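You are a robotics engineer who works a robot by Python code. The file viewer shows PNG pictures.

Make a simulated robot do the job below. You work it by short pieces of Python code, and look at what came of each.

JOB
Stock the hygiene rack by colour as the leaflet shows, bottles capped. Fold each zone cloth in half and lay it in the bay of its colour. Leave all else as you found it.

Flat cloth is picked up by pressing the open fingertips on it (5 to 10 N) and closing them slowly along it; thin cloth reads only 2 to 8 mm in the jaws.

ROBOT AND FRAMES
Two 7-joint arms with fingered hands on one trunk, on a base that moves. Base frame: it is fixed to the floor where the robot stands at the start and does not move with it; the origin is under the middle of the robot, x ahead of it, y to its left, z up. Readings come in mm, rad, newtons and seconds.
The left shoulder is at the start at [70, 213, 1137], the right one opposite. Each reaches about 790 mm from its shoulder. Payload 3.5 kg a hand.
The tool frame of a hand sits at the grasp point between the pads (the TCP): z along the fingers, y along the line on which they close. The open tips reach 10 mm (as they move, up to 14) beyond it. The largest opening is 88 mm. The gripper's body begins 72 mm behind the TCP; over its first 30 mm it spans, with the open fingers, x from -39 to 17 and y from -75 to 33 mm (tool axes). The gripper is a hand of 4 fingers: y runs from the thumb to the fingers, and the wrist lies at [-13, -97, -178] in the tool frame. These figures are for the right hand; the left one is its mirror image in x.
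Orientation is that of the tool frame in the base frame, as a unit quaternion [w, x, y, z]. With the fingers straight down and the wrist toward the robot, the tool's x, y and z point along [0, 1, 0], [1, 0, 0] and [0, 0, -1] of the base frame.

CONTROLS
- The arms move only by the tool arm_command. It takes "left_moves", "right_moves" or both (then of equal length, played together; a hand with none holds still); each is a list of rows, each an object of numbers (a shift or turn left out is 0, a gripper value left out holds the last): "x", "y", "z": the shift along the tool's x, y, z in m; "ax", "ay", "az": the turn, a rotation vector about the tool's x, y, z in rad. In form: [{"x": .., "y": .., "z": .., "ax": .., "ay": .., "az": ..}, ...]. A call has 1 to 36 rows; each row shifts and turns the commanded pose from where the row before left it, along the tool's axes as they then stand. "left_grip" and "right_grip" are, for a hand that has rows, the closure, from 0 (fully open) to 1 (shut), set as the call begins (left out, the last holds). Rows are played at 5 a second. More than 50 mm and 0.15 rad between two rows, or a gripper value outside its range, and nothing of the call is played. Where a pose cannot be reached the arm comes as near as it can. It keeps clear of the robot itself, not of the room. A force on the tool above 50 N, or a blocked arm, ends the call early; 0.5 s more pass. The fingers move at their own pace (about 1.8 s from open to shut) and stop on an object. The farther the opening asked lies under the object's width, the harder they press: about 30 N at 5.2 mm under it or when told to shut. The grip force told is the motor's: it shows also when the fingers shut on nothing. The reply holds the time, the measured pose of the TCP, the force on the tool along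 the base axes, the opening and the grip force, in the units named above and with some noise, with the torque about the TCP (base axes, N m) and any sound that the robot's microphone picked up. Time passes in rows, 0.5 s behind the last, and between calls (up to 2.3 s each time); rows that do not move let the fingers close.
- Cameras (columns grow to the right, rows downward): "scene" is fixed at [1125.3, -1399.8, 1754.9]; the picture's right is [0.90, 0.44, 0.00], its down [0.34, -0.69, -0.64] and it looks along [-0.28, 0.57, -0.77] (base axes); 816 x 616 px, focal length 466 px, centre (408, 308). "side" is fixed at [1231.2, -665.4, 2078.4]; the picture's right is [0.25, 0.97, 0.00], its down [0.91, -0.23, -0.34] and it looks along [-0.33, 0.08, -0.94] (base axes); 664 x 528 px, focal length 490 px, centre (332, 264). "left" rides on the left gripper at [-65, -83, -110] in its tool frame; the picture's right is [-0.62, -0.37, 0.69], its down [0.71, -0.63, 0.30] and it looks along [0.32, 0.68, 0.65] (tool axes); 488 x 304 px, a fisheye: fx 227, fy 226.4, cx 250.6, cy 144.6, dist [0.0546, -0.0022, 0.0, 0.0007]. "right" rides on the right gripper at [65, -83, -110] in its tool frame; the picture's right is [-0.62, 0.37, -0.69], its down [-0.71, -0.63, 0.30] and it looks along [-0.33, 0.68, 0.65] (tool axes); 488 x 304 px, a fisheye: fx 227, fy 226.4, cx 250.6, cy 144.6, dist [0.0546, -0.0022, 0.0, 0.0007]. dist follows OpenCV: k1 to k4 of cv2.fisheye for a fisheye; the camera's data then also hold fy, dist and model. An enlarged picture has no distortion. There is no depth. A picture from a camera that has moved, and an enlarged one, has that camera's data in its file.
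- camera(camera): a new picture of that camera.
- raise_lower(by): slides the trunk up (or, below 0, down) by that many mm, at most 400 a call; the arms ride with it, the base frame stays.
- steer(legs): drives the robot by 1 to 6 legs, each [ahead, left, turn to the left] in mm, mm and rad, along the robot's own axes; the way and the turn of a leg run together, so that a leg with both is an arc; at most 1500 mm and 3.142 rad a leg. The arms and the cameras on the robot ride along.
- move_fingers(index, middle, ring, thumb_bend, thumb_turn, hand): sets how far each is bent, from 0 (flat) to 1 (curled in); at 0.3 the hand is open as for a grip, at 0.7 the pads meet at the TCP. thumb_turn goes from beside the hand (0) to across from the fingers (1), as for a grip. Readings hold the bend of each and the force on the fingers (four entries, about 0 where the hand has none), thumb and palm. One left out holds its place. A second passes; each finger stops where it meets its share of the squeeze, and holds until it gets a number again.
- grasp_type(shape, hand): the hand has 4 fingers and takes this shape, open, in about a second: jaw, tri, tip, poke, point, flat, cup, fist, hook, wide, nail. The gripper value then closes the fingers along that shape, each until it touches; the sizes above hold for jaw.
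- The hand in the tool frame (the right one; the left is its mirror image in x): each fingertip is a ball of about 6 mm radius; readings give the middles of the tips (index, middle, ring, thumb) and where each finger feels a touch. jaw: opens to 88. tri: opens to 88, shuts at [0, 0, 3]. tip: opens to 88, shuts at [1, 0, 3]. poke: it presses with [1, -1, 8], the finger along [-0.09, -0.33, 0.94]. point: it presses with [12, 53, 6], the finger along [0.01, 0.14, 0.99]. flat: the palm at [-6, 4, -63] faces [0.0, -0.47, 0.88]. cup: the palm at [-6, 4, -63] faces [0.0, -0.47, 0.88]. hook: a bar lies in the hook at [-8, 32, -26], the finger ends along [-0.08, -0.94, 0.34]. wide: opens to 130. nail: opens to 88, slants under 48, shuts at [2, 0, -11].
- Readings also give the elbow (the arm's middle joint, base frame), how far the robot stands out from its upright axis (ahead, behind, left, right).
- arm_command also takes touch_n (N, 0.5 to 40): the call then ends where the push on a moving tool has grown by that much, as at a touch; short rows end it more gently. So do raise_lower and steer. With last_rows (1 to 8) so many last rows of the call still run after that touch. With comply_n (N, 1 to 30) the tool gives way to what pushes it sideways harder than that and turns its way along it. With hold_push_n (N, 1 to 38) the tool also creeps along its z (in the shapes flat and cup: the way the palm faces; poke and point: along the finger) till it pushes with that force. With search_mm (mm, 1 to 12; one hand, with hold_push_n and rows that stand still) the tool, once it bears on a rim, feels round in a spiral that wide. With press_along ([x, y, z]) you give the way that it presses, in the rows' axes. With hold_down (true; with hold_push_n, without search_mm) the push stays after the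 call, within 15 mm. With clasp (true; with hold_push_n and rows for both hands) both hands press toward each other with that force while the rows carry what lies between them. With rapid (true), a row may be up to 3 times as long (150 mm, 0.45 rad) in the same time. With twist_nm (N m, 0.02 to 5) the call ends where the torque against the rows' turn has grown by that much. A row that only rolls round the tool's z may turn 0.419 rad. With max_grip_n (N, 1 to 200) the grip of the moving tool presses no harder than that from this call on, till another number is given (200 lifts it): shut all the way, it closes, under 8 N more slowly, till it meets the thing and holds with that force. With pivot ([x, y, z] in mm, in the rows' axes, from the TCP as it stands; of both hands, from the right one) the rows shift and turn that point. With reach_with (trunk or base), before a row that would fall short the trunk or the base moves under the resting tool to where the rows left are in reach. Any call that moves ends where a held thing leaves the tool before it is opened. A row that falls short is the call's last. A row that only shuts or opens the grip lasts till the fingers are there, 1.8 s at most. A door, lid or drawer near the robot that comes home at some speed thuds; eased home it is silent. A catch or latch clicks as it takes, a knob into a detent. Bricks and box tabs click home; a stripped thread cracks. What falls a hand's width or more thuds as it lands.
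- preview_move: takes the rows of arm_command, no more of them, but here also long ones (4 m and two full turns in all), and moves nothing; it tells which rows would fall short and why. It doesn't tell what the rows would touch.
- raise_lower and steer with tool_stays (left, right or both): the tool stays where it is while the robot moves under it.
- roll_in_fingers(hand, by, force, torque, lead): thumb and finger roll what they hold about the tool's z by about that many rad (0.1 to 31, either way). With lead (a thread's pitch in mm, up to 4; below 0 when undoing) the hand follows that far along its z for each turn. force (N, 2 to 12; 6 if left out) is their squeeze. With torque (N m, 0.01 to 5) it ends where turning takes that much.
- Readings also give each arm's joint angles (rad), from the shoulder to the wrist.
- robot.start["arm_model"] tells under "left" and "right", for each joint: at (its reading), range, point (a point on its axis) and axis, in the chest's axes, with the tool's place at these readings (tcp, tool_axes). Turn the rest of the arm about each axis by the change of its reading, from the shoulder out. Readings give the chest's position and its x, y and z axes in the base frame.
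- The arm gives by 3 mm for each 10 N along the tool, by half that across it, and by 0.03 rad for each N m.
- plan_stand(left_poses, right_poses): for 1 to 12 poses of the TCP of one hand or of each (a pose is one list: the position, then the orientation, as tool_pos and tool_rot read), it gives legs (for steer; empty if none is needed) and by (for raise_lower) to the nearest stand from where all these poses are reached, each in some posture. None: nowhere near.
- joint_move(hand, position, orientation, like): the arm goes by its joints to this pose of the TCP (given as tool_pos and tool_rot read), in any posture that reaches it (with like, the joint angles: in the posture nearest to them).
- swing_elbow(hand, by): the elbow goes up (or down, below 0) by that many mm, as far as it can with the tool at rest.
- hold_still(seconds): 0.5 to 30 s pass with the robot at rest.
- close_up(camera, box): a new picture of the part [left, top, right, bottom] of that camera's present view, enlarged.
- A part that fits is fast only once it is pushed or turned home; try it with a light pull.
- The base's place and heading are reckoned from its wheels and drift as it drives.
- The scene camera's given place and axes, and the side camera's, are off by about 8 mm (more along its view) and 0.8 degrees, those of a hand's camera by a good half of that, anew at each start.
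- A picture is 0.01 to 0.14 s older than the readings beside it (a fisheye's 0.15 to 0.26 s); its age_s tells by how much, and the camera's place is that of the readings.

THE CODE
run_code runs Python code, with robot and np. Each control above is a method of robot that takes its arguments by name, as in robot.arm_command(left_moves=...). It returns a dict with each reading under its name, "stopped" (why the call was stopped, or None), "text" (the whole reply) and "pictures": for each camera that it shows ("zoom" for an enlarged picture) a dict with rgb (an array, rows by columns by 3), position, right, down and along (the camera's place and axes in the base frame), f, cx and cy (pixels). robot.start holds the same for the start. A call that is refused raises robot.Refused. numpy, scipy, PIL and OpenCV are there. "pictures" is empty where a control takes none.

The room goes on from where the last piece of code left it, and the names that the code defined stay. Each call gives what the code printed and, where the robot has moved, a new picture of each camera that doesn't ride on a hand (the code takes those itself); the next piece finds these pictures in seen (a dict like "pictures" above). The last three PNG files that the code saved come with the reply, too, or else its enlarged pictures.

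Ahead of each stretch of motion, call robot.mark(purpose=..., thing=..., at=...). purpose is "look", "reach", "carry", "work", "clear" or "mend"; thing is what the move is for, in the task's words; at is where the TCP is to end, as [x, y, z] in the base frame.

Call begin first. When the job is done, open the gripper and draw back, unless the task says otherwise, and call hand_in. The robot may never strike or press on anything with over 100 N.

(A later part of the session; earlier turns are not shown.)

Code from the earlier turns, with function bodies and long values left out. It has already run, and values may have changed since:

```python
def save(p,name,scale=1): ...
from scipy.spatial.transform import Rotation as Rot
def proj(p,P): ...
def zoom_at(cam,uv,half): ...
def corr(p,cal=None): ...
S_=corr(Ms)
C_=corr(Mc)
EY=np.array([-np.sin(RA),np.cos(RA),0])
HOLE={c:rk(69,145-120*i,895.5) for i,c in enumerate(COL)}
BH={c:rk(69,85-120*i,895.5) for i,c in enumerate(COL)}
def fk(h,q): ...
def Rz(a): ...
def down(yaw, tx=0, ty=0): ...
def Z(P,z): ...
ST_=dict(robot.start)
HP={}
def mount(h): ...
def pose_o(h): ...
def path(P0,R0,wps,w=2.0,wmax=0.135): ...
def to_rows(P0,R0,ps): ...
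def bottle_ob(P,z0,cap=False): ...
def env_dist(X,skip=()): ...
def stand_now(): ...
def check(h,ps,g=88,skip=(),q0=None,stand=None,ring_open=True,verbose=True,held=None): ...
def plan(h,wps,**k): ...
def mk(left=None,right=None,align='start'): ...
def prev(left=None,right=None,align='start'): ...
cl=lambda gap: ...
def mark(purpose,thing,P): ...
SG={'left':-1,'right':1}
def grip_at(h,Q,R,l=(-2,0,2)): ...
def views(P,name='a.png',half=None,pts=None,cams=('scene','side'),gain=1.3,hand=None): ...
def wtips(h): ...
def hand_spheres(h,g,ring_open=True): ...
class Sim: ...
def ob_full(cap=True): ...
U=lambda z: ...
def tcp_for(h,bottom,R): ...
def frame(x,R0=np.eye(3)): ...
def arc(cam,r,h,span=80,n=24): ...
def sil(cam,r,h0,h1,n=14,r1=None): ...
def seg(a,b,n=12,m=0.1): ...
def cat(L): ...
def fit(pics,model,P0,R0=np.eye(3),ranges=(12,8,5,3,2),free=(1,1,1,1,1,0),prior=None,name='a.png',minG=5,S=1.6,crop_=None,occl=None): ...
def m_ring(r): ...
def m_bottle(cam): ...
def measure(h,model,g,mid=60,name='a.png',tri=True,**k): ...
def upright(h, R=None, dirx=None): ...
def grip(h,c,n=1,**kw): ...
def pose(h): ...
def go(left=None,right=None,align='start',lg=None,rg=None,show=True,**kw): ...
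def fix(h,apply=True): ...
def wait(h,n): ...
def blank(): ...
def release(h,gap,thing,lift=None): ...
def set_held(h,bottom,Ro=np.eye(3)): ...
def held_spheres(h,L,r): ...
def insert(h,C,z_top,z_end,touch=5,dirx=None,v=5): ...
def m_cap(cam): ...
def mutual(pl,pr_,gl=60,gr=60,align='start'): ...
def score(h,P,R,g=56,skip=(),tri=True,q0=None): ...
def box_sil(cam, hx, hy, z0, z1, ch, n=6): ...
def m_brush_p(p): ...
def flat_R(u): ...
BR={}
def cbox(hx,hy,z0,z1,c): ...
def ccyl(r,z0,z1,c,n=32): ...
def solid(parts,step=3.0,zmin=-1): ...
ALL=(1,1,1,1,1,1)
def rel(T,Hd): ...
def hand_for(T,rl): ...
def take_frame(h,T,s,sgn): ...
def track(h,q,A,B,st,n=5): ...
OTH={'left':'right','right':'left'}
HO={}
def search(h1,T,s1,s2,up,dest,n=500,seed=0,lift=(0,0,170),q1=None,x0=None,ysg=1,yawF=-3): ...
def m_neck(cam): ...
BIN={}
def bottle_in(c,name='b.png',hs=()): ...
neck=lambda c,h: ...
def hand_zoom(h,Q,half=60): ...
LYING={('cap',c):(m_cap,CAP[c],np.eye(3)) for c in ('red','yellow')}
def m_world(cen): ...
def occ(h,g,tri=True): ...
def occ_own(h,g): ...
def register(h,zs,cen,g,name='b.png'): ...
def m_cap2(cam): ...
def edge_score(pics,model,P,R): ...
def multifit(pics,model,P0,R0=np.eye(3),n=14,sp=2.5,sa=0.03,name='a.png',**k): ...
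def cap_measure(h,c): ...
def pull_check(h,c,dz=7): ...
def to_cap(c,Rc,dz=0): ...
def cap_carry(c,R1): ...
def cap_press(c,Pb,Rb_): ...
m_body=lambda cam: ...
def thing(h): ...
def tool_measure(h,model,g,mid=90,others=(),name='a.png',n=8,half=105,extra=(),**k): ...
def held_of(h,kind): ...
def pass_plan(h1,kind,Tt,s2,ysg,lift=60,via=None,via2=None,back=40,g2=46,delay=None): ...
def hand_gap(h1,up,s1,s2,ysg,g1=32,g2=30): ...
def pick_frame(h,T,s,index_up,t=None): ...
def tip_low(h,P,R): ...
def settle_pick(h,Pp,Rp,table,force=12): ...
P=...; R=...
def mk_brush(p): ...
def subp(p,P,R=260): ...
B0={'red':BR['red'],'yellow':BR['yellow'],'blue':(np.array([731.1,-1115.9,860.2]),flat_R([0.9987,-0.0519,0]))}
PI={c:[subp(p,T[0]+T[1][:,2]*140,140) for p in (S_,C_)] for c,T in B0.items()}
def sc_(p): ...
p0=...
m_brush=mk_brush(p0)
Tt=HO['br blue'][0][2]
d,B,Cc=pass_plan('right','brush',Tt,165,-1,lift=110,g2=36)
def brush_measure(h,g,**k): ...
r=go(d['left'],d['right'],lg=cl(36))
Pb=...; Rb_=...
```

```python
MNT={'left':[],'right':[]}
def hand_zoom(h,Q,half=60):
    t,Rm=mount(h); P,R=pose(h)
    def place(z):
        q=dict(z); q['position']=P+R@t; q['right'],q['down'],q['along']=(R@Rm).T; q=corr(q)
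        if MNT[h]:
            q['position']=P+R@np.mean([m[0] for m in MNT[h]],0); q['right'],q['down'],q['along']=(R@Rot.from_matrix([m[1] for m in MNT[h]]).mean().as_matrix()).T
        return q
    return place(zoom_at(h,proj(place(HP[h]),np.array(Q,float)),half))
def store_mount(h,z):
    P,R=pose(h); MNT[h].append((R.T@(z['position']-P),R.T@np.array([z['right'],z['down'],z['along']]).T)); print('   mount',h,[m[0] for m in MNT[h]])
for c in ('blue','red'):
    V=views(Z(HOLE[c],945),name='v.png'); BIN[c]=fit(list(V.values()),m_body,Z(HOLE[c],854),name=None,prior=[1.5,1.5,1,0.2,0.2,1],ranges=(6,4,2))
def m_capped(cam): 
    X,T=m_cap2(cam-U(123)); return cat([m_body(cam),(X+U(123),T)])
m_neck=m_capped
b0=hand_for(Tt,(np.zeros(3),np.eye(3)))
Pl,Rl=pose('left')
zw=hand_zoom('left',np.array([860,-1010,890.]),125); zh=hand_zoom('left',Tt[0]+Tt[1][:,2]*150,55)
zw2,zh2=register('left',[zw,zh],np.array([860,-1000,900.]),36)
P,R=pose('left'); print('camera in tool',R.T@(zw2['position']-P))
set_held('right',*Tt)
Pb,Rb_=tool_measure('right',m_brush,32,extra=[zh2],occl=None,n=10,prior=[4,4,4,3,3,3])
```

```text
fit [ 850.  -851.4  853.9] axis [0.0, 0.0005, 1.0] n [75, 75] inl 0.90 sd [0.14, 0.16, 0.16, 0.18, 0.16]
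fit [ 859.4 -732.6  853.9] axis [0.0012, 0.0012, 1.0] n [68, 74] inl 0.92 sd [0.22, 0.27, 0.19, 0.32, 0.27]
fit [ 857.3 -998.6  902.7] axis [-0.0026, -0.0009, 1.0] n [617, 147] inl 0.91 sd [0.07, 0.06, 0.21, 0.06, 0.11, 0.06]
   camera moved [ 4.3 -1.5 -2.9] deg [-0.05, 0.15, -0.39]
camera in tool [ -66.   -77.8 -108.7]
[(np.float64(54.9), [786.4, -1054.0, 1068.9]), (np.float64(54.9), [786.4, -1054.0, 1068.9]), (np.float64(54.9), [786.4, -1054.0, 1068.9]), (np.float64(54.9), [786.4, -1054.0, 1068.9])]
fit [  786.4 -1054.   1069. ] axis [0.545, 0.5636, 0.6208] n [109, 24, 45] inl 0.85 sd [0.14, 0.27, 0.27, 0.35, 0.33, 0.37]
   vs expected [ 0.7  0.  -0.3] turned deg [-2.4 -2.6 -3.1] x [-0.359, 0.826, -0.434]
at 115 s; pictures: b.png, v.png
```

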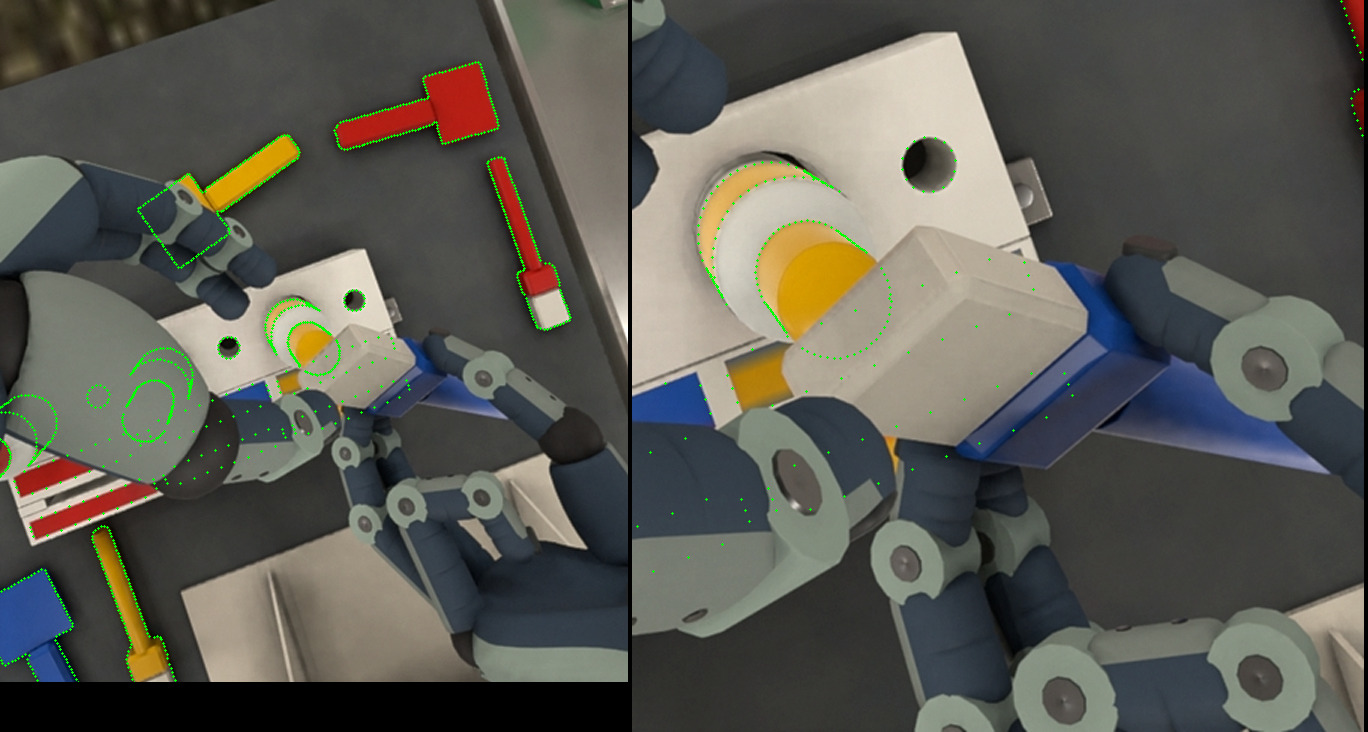

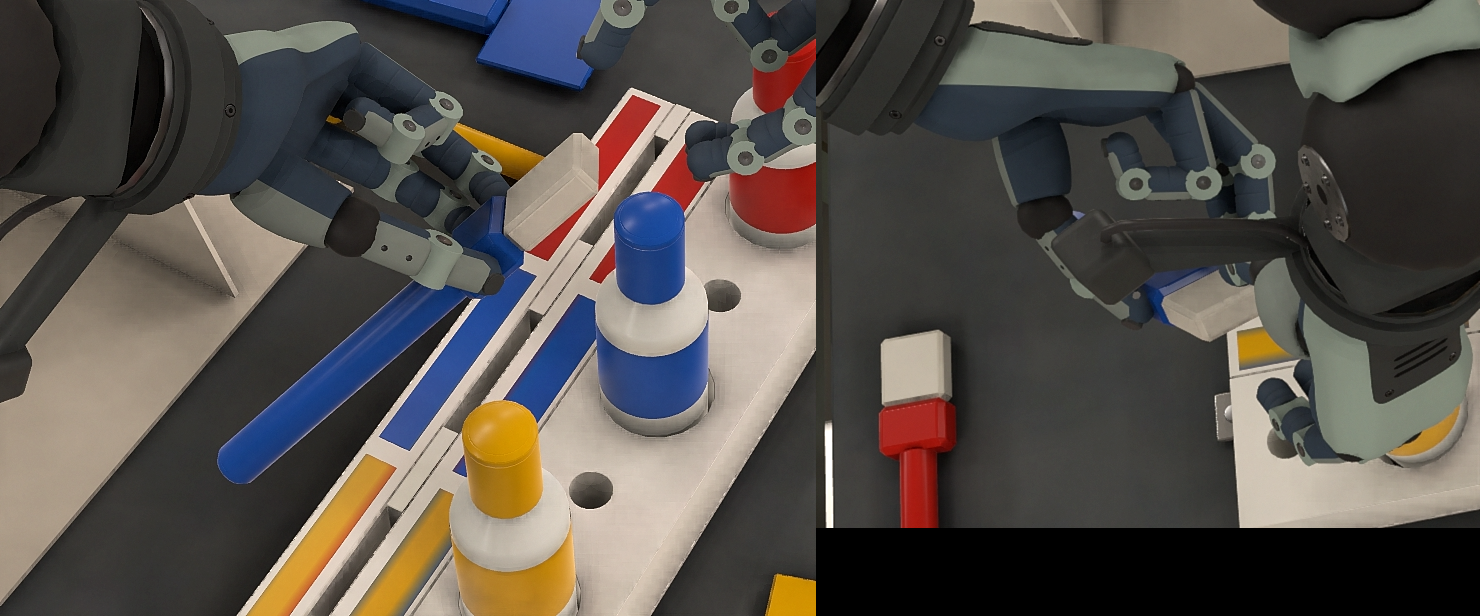

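```python
store_mount('left',zw2)
def take(h1,thing_,s2,ysg,force=12):
    h2=OTH[h1]; T=thing(h1); Cc=take_frame(h2,T,s2,ysg); Cc=(grip_at(h2,T[0]+T[1][:,2]*s2,Cc[1],(0,-1,3)),Cc[1])
    ps=plan(h2,[(Cc[0]-Cc[1][:,2]*20,Cc[1],14),(Cc[0],Cc[1],10)],w=1.5); r=prev(**{h2:ps}); assert r['text'].startswith('every row')
    mark('reach',thing_,Cc[0]); go(**{h2:ps})
    r=go(**{h2:wait(h2,1),h2[0]+'g':1},max_grip_n=force)
    print('   touch',r.get(h2+'_touch'),'tips',ST_[h2+'_fingertips'],'giver',ST_[h1+'_finger forces'],ST_[h1+'_ft_force'])
    set_held(h2,*T); return r
r=take('right','blue brush',164,-1)
b,Ro=thing('right'); views(b+Ro[:,2]*140); save(HP['left'],'b.png',2)
```

```text
mount left [array([ -66. ,  -77.8, -108.7])]
preview: every row is in reach
left 
t 116.5 stopped: None {}
   left at [ 878.1 -960.3 1171.9] off [-0.2 -1.2 -0.2] 0.29 deg F [1.1, -0.2, -0.4] gap 36.1 ff [0.1, 0.0, 0.0, 0.0, 0.0, 0.0] elbow [ 698.5 -665.7 1388.6] q [2.016, 0.037, 1.206, 1.038, 0.962, -0.724, 0.133]
t 118.2 stopped: None {}
   left at [ 878.2 -960.5 1172. ] off [ 0.2 -0.5  0.1] 0.19 deg F [1.9, -0.5, -0.4] gap 7.1 ff [4.6, 2.7, 0.0, 0.0, 6.4, 0.0] elbow [ 698.5 -665.7 1388.6] q [2.016, 0.037, 1.206, 1.038, 0.962, -0.726, 0.131]
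   touch [[-8.0, 3.8, 4.1], [7.1, 2.8, 3.1], None, [0.3, -8.1, 2.6]] tips [[-7.8, 8.3, 4.2], [7.0, 8.1, 2.5], [21.0, -6.1, -46.5], [0.2, -12.2, 1.7]] giver [3.9, 5.5, 0.0, 0.0, 9.1, 0.1] [-0.7, 0.3, -0.3]
at 118 s; pictures: scene, side, a.png, b.png
```

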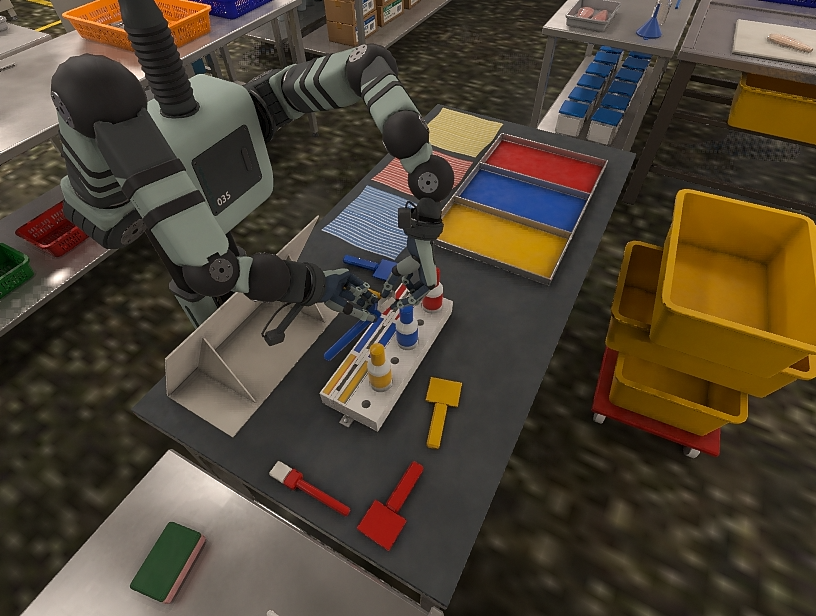

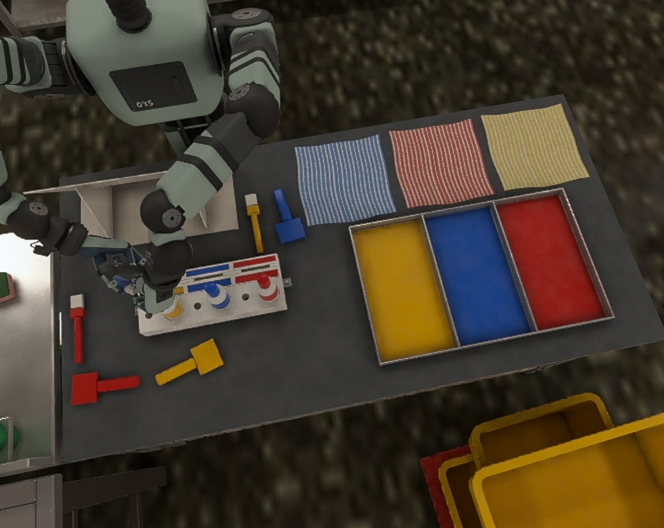

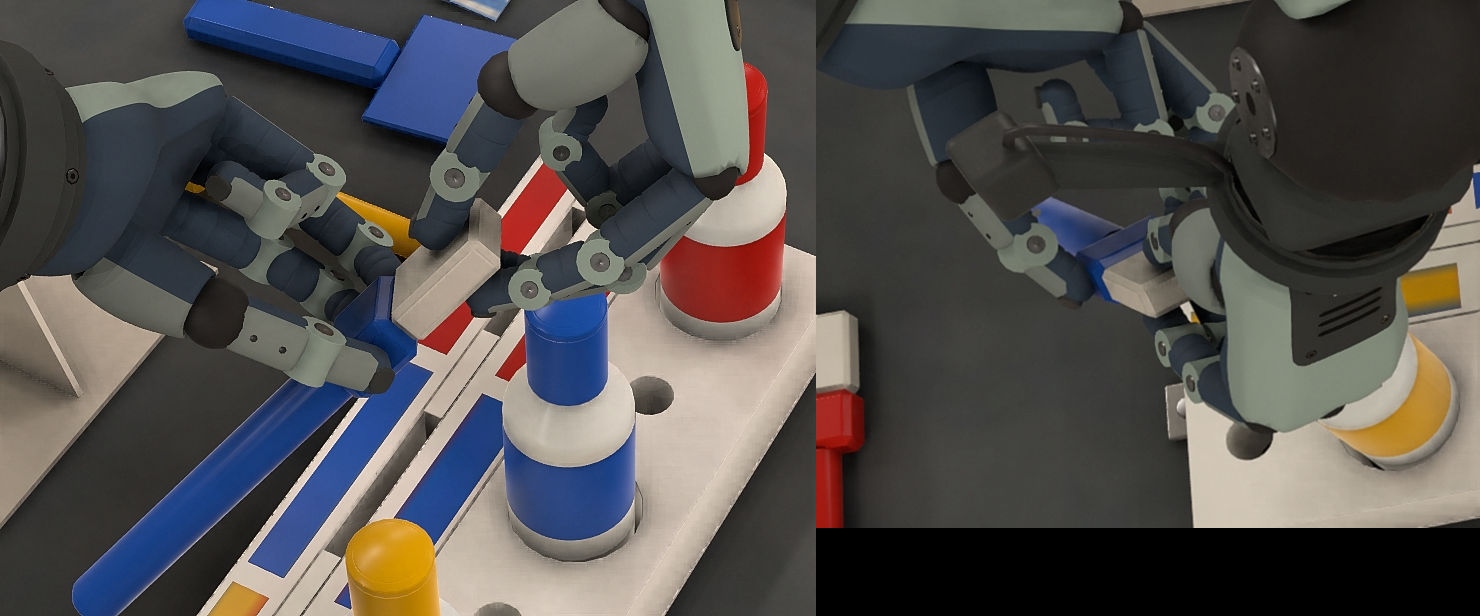

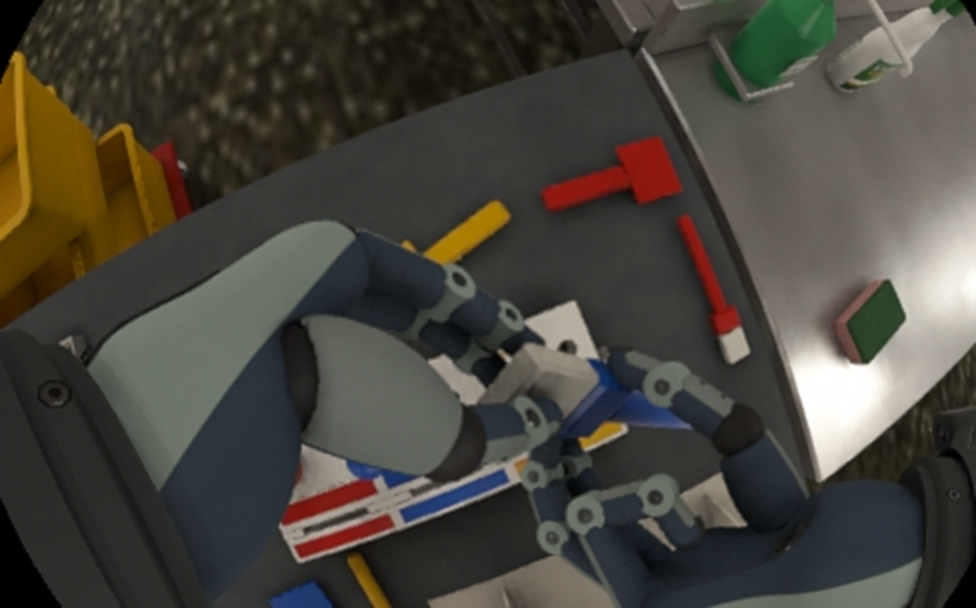

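```python
T=thing('left'); views(T[0]+T[1][:,2]*130,half=130)
for h in SG: print(h,pose(h)[0],np.round(pose(h)[1],2).tolist(),ST_[h+'_joint angles'],ST_[h+'_finger forces'],ST_[h+'_finger_gap'])
print(BR['red'],type(BR['red']))
TILT=0
Tr=LYING[('brush','red')][1:]
print(Tr)
res_={}
for ysg in (1,-1):
    print('ysg',ysg,hand_gap('right',True,127.5,164,ysg))
    res_[ysg]=search('right',Tr,127.5,164,True,BH['red'],ysg=ysg,n=300)
```

```text
left [ 878.2 -960.5 1172. ] [[-0.36, 0.76, -0.54], [0.83, -0.01, -0.56], [-0.43, -0.65, -0.62]] [2.016, 0.037, 1.206, 1.038, 0.962, -0.726, 0.131] [4.6, 2.7, 0.0, 0.0, 6.4, 0.0] 7.1
right [ 851.1 -980.8 1149.7] [[-0.35, -0.43, 0.83], [-0.54, 0.82, 0.19], [-0.76, -0.39, -0.52]] [2.592, 0.017, -0.222, 2.056, -0.915, -0.098, -2.503] [3.9, 5.5, 0.0, 0.0, 9.1, 0.1] 25.5
(array([  907.9, -1224.2,   860.4]), array([[-0.1,  0. , -1. ],
       [-1. ,  0. ,  0.1],
       [ 0. ,  1. ,  0. ]])) <class 'tuple'>
(array([  907.9, -1224.2,   860.4]), array([[-0.1,  0. , -1. ],
       [-1. ,  0. ,  0.1],
       [ 0. ,  1. ,  0. ]]))
ysg 1 23.7
  pick ([1.66, 0.63, -0.07, 1.12, -0.78, -0.78, -1.71], 93)
  cost 5.65 at [ 813.7 -948.1 1180.3] u [-0.48, 0.19, 0.86] n [0.71, -0.5, 0.51] gap 24 q1 [1.9, 0.65, 0.87, 1.33, -0.44, -1.24, -0.3] q2 [2.44, 0.11, 1.26, 2.2, 1.03, 0.6, 0.03] stand 137 164
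ysg -1 27.2
  pick ([1.66, 0.63, -0.07, 1.12, -0.78, -0.78, -1.71], 93)
  cost 7.61 at [ 917.  -936.8 1169.3] u [-0.4, 0.75, 0.52] n [-0.51, -0.66, 0.55] gap 27 q1 [2.11, 0.63, 0.47, 2.02, -0.72, 0.6, -0.86] q2 [2.11, 0.26, 1.34, 1.75, 1.16, 0.19, 1.46] stand 124 210
at 118 s; pictures: a.png
```

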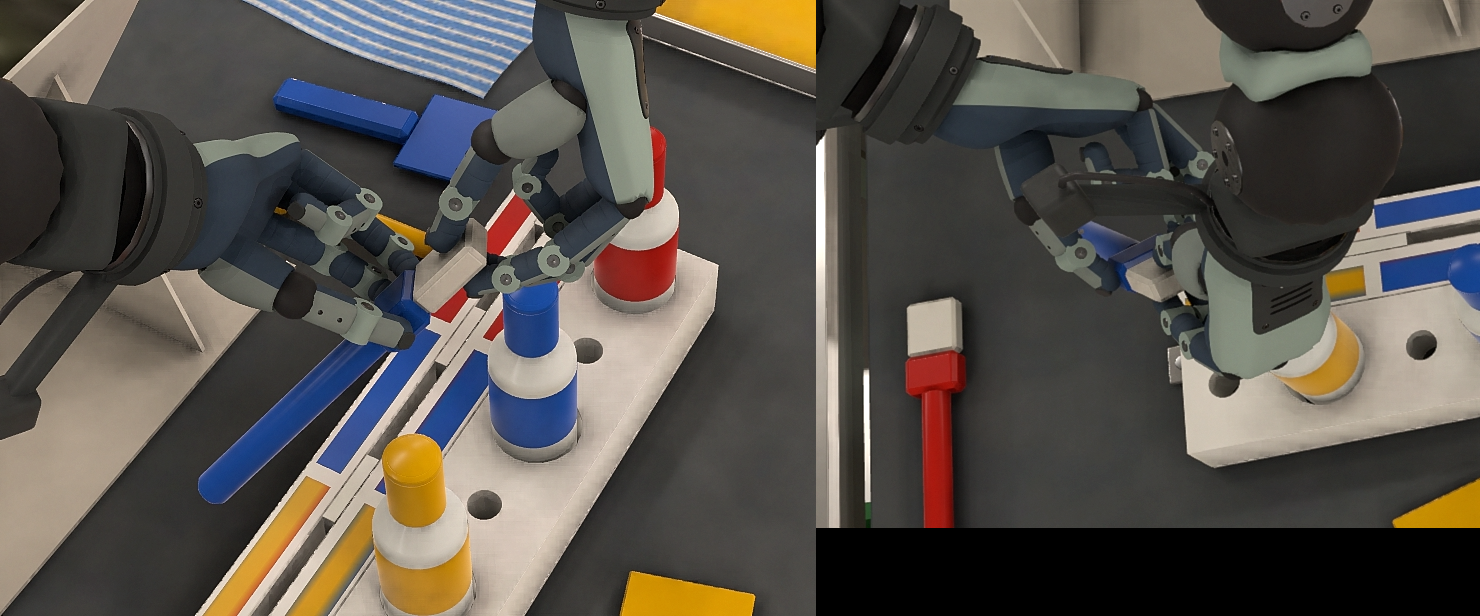

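```python
print(ST_['left_fingertips'])
P,R=pose('right'); Pp,Rp=pick_frame('right',Tr,127.5,True,t=0); print(Pp,np.round(Rp,2).tolist())
pr_=plan('right',[(P-R[:,2]*45,R,22),(np.array([790,-1130,1080.]),Rot.from_matrix([R,Rp]).mean(weights=[0.4,0.6]).as_matrix()),(Pp+U(90),Rp),(Pp+U(35),Rp,25)])
R1=upright('left',down(-3),dirx=EY); PL,RL=pose('left')
pl=wait('left',3)+plan('left',[(tcp_for('left',Z(BH['blue'],1035),R1),R1),(tcp_for('left',Z(BH['blue'],915),R1),R1,30)])
n=max(len(pl),len(pr_))+1; pl+=pl[-1:]*(n-len(pl)); pr_+=pr_[-1:]*(n-len(pr_))
hs=held_of('left','brush')
check('left',pl,g=14,ring_open=False,held=hs); check('right',pr_,g=48,ring_open=False); mutual(pl,pr_,14,48)
c,r_=hand_spheres('right',48,False)
print([round((np.linalg.norm((a[0]+hs[0]@a[1].T)[:,None]-(b[0]+c@b[1].T)[None],axis=2)-hs[1][:,None]-r_[None]).min()) for a,b in zip(pl,pr_)])
prev(pl,pr_)
```

```text
[[-7.8, 8.3, 4.2], [7.0, 8.1, 2.5], [21.0, -6.1, -46.5], [0.2, -12.2, 1.7]]
[  780.3 -1216.6   863.4] [[-1.0, 0.06, 0.0], [0.06, 1.0, -0.0], [0.0, 0.0, -1.0]]
left 17 rows; ik err 0.0 arm-stand 167 lim 0.29 {'rack': (19, 15), 'bottle blue': (28, 13), 'bottle yellow': (19, 8)} q end [2.19, -0.11, 1.0, 1.69, 1.02, 0.08, 0.21]
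right 17 rows; ik err 0.1 arm-stand 116 lim 0.27 {} q end [1.8, 0.62, -0.16, 1.22, -0.8, -0.78, -1.7]
hand to hand (31, 0)
[3, 13, 28, 30, 25, 39, 67, 103, 139, 176, 211, 238, 252, 256, 256, 256, 256]
preview: every row is in reach
left
at 118 s; pictures: scene, side
```

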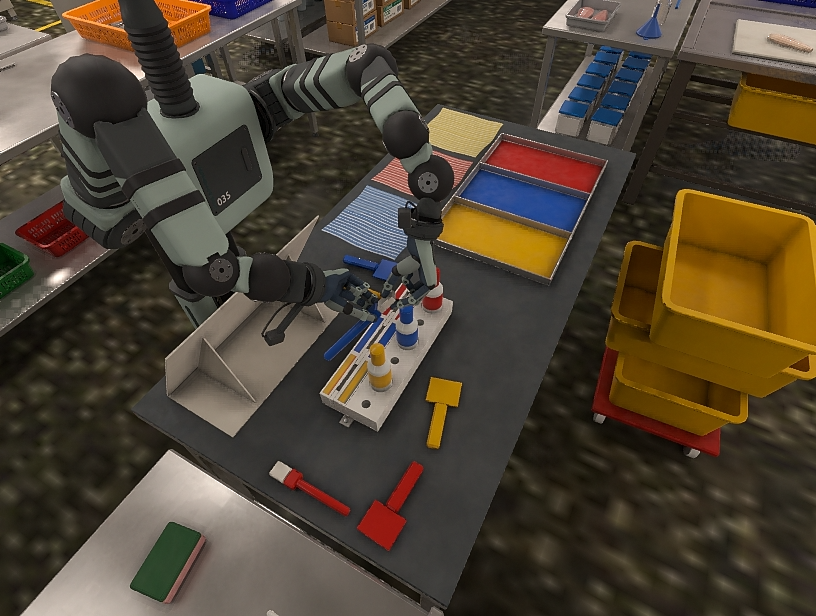

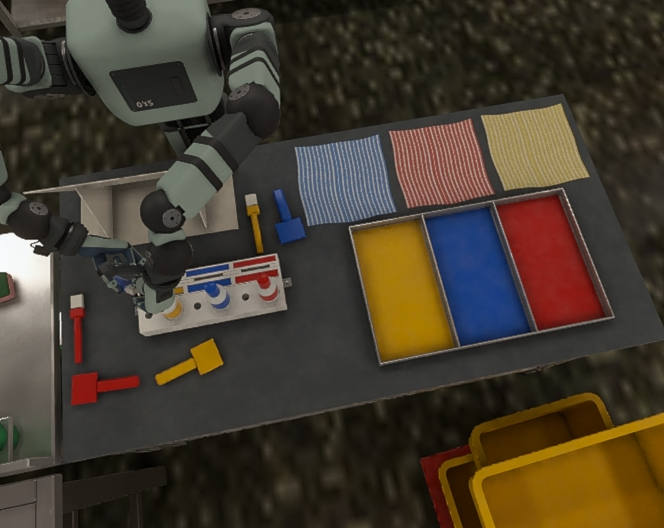

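```python
r=release('right',50,'blue brush')
print(ST_['left_finger forces'],ST_['left_finger_gap'],ST_['right_finger_gap'])
brush_measure('left',14,others=[('right',50)])
```

```text
t 119.6 stopped: None {}
   right at [ 851.  -980.7 1149.7] off [-0.1  0.1  0. ] 0.04 deg F [-0.3, 0.3, 0.4] gap 50.1 ff [0.0, 0.0, 0.1, 0.0, 0.1, 0.0] elbow [  580.8 -1080.2  1508.7] q [2.592, 0.017, -0.222, 2.056, -0.915, -0.098, -2.503]
[5.7, 5.6, 0.1, 0.1, 11.0, 0.0] 6.7 50.1
[(np.float64(43.1), [788.5, -1050.4, 1063.2]), (np.float64(43.1), [788.5, -1050.3, 1063.2]), (np.float64(43.1), [788.5, -1050.4, 1063.2]), (np.float64(43.1), [788.5, -1050.4, 1063.2])]
fit [  788.5 -1050.3  1063.2] axis [0.5199, 0.5402, 0.6617] n [95, 25] inl 0.92 sd [0.23, 0.36, 0.39, 0.48, 0.39, 0.52]
   vs expected [ 2.1  3.7 -5.6] turned deg [ 0.1 -4.3 -2.4] x [-0.291, 0.84, -0.457]
at 120 s; pictures: scene, side, v.png, a.png
```

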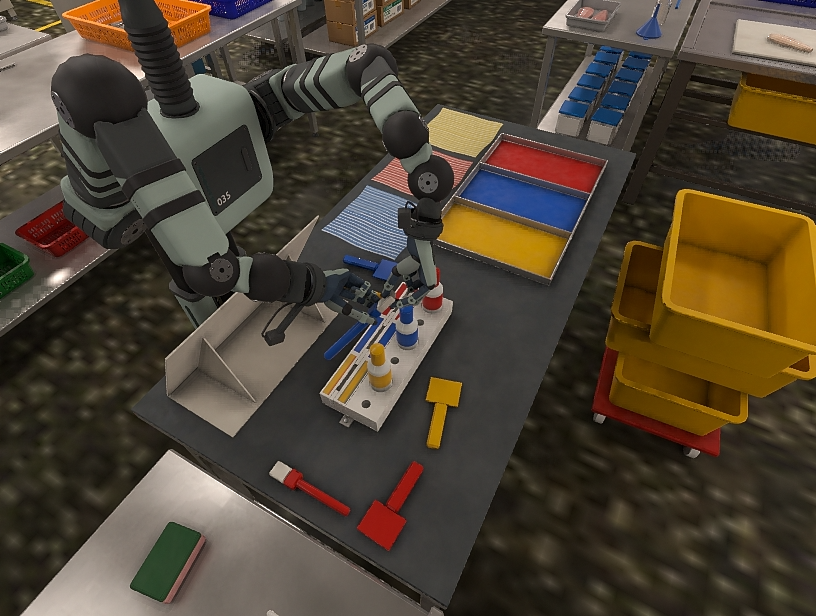

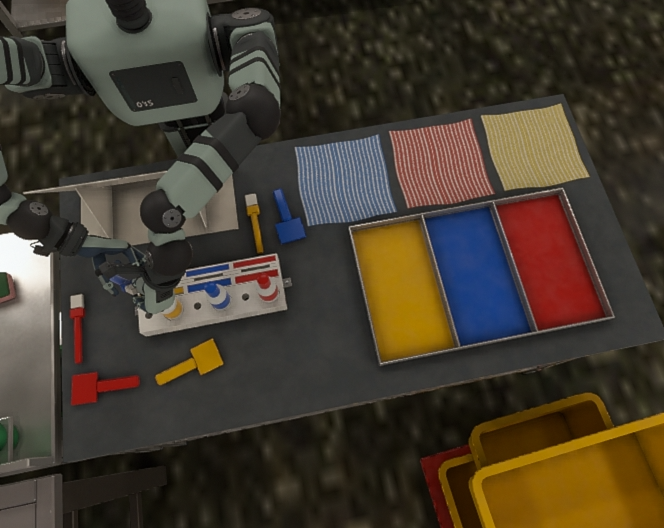

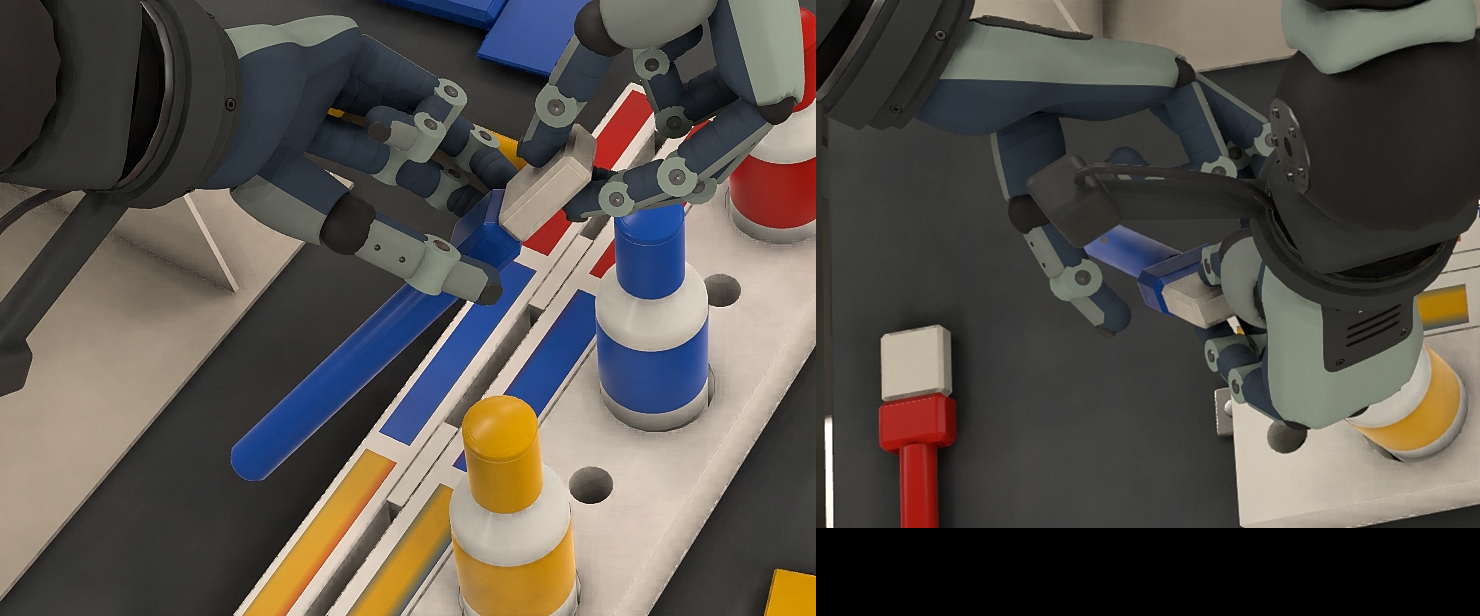

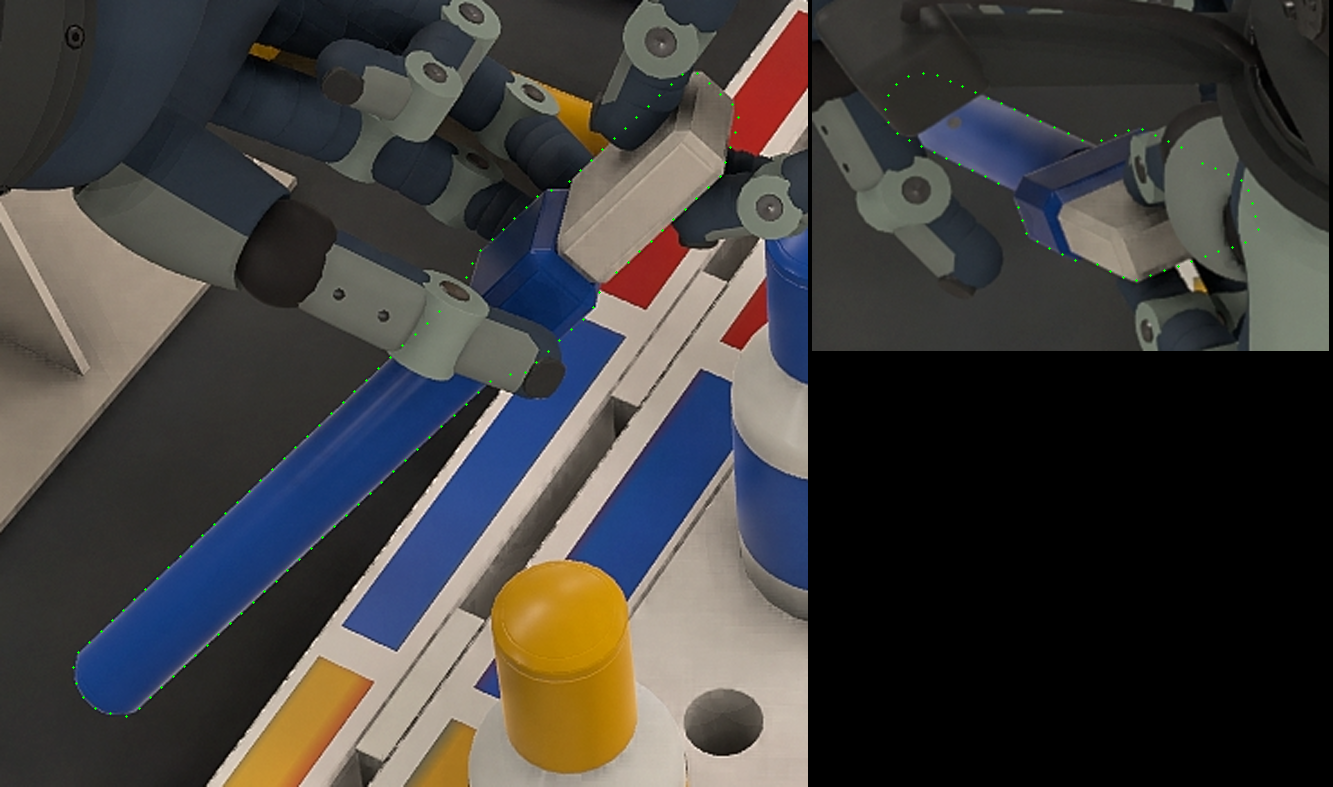

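```python
P,R=pose('right')
pr_=plan('right',[(P-R[:,2]*45,R,22),(np.array([790,-1130,1080.]),Rot.from_matrix([R,Rp]).mean(weights=[0.4,0.6]).as_matrix()),(Pp+U(90),Rp),(Pp+U(35),Rp,25)])
R1=upright('left',down(-3),dirx=EY)
pl=wait('left',2)+plan('left',[(tcp_for('left',Z(BH['blue'],1048),R1),R1),(tcp_for('left',Z(BH['blue'],912),R1),R1,30)])
n=max(len(pl),len(pr_))+1; pl+=pl[-1:]*(n-len(pl)); pr_+=pr_[-1:]*(n-len(pr_))
hs=held_of('left','brush')
check('left',pl,g=14,ring_open=False,held=hs); check('right',pr_,g=50,ring_open=False); mutual(pl,pr_,14,50)
print([round((np.linalg.norm((a[0]+hs[0]@a[1].T)[:,None]-(b[0]+c@b[1].T)[None],axis=2)-hs[1][:,None]-r_[None]).min()) for a,b in zip(pl,pr_)])
r=prev(pl,pr_); assert r['text'].startswith('every row')
mark('carry','blue brush',pl[-1][0]); go(pl,pr_)
brush_measure('left',14)
```

```text
left 17 rows; ik err 0.1 arm-stand 175 lim 0.31 {'rack': (17, 16), 'bottle blue': (28, 13), 'bottle yellow': (27, 6)} q end [2.18, -0.09, 1.0, 1.65, 1.0, 0.04, 0.19]
right 17 rows; ik err 0.1 arm-stand 116 lim 0.27 {} q end [1.8, 0.62, -0.16, 1.22, -0.8, -0.78, -1.7]
hand to hand (31, 0)
[4, 13, 28, 30, 32, 53, 84, 119, 156, 189, 217, 239, 253, 256, 256, 256, 256]
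preview: every row is in reach
left 
t 123.7 stopped: None {}
   left at [ 851.5 -911.6 1079. ] off [-0.3 -0.  -0. ] 0.16 deg F [-0.1, 0.7, -0.8] gap 6.8 ff [6.0, 5.2, 0.0, 0.0, 11.2, 0.0] elbow [ 680.  -692.9 1420.2] q [2.161, -0.061, 1.042, 1.679, 1.038, 0.072, 0.194]
   right at [  780.4 -1216.8   897.9] off [ 0.5 -0.3 -1.4] 0.15 deg F [-1.1, 0.0, 0.4] gap 50.4 ff [0.0, 0.1, 0.1, 0.0, 0.1, 0.0] elbow [  630.1 -1243.4  1299.5] q [1.812, 0.606, -0.171, 1.241, -0.796, -0.768, -1.7]
[(np.float64(40.3), [843.1, -913.1, 912.3]), (np.float64(40.3), [843.1, -913.1, 912.3]), (np.float64(40.2), [843.1, -913.1, 912.3]), (np.float64(40.2), [843.1, -913.1, 912.3])]
fit [ 843.1 -913.1  912.2] axis [0.0267, 0.0143, 0.9995] n [74, 33] inl 0.85 sd [0.12, 0.16, 0.38, 0.23, 0.14, 1.39]
   vs expected [-5.1 -2.1  0.2] turned deg [-0.7  1.6  7.5] x [-0.076, 0.997, -0.012]
at 124 s; pictures: scene, side, v.png, a.png
```

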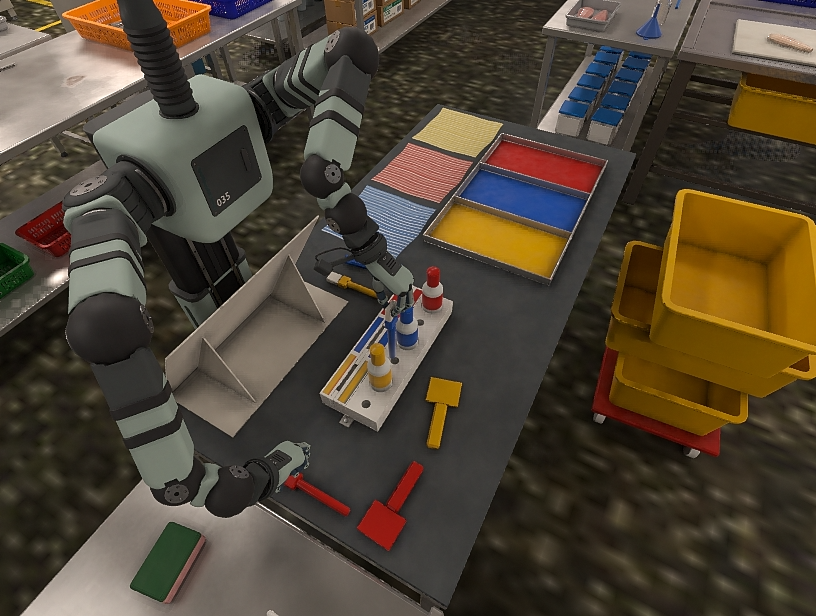

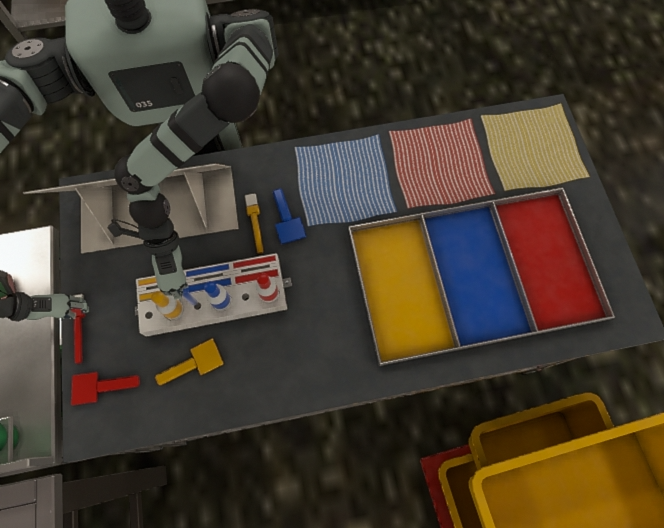

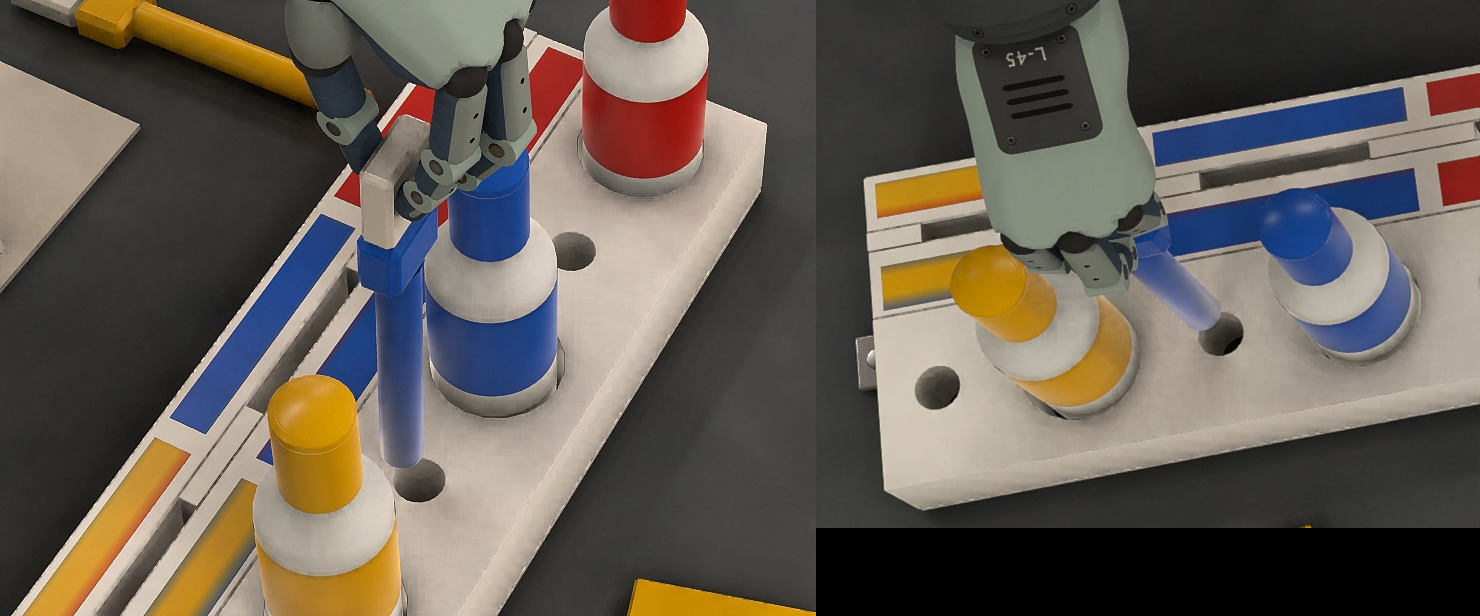

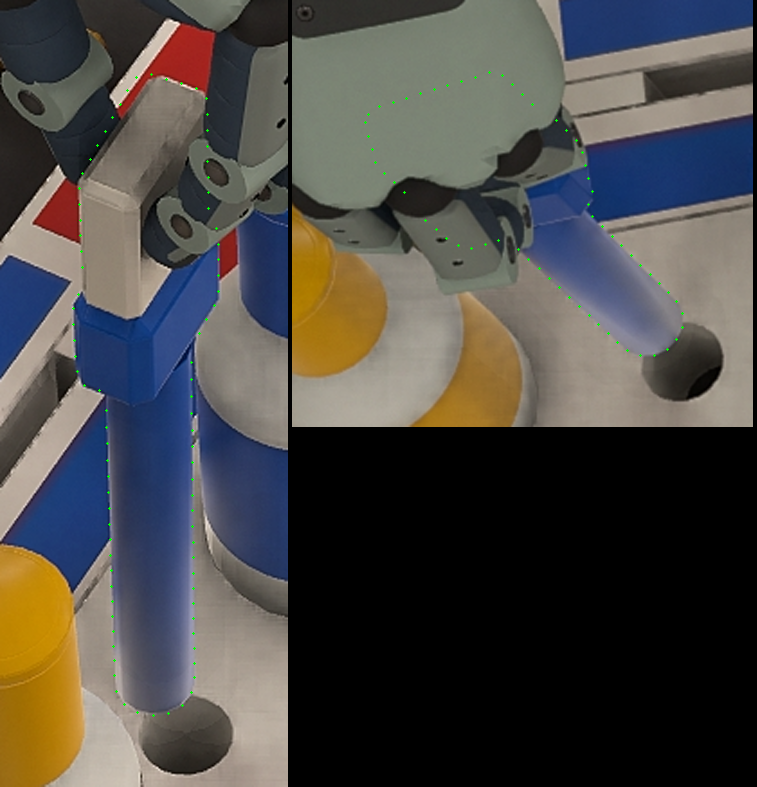

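```python
b,Ro=thing('left'); set_held('left',b,Ro@Rz(np.radians(3.5)))
R1=upright('left',dirx=EY)
mark('carry','blue brush',tcp_for('left',Z(BH['blue'],853.8),R1))
r=insert('left',BH['blue'],902,851.5,touch=4,dirx=EY,v=5)
brush_measure('left',14)
```

```text
t 127.1 stopped: stopped in row 13 (left hand): the force on the tool changed by as much as was asked; the commanded pose now lies on the row's line, as far along as the tool got {'stopped in row 13 (left hand)': "the force on the tool changed by as much as was asked; the commanded pose now lies on the row's line, as far along as the tool got"}
   left at [ 852.7 -911.4 1021.6] off [0.5 0.7 3.2] 0.12 deg F [0.0, -0.4, 1.0] gap 6.6 ff [6.3, 5.5, 0.0, 0.1, 11.8, 0.0] elbow [ 689.  -696.1 1386. ] q [2.054, -0.082, 0.946, 1.696, 0.923, 0.23, 0.12]
   bottom at [ 849.  -909.8  854.7]
[(np.float64(29.6), [849.4, -910.0, 854.7]), (np.float64(29.6), [849.4, -910.0, 854.7]), (np.float64(29.6), [849.5, -910.0, 854.8]), (np.float64(29.5), [849.5, -910.0, 854.8])]
fit [ 849.4 -910.   854.8] axis [0.0041, -0.0003, 1.0] n [45, 20] inl 0.82 sd [0.24, 0.28, 0.4, 0.27, 0.21, 1.46]
   vs expected [ 0.5 -0.2  0.1] turned deg [-0.1  0.3 -3.8] x [0.122, 0.993, -0.0]
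at 127 s; pictures: scene, side, v.png, a.png
```

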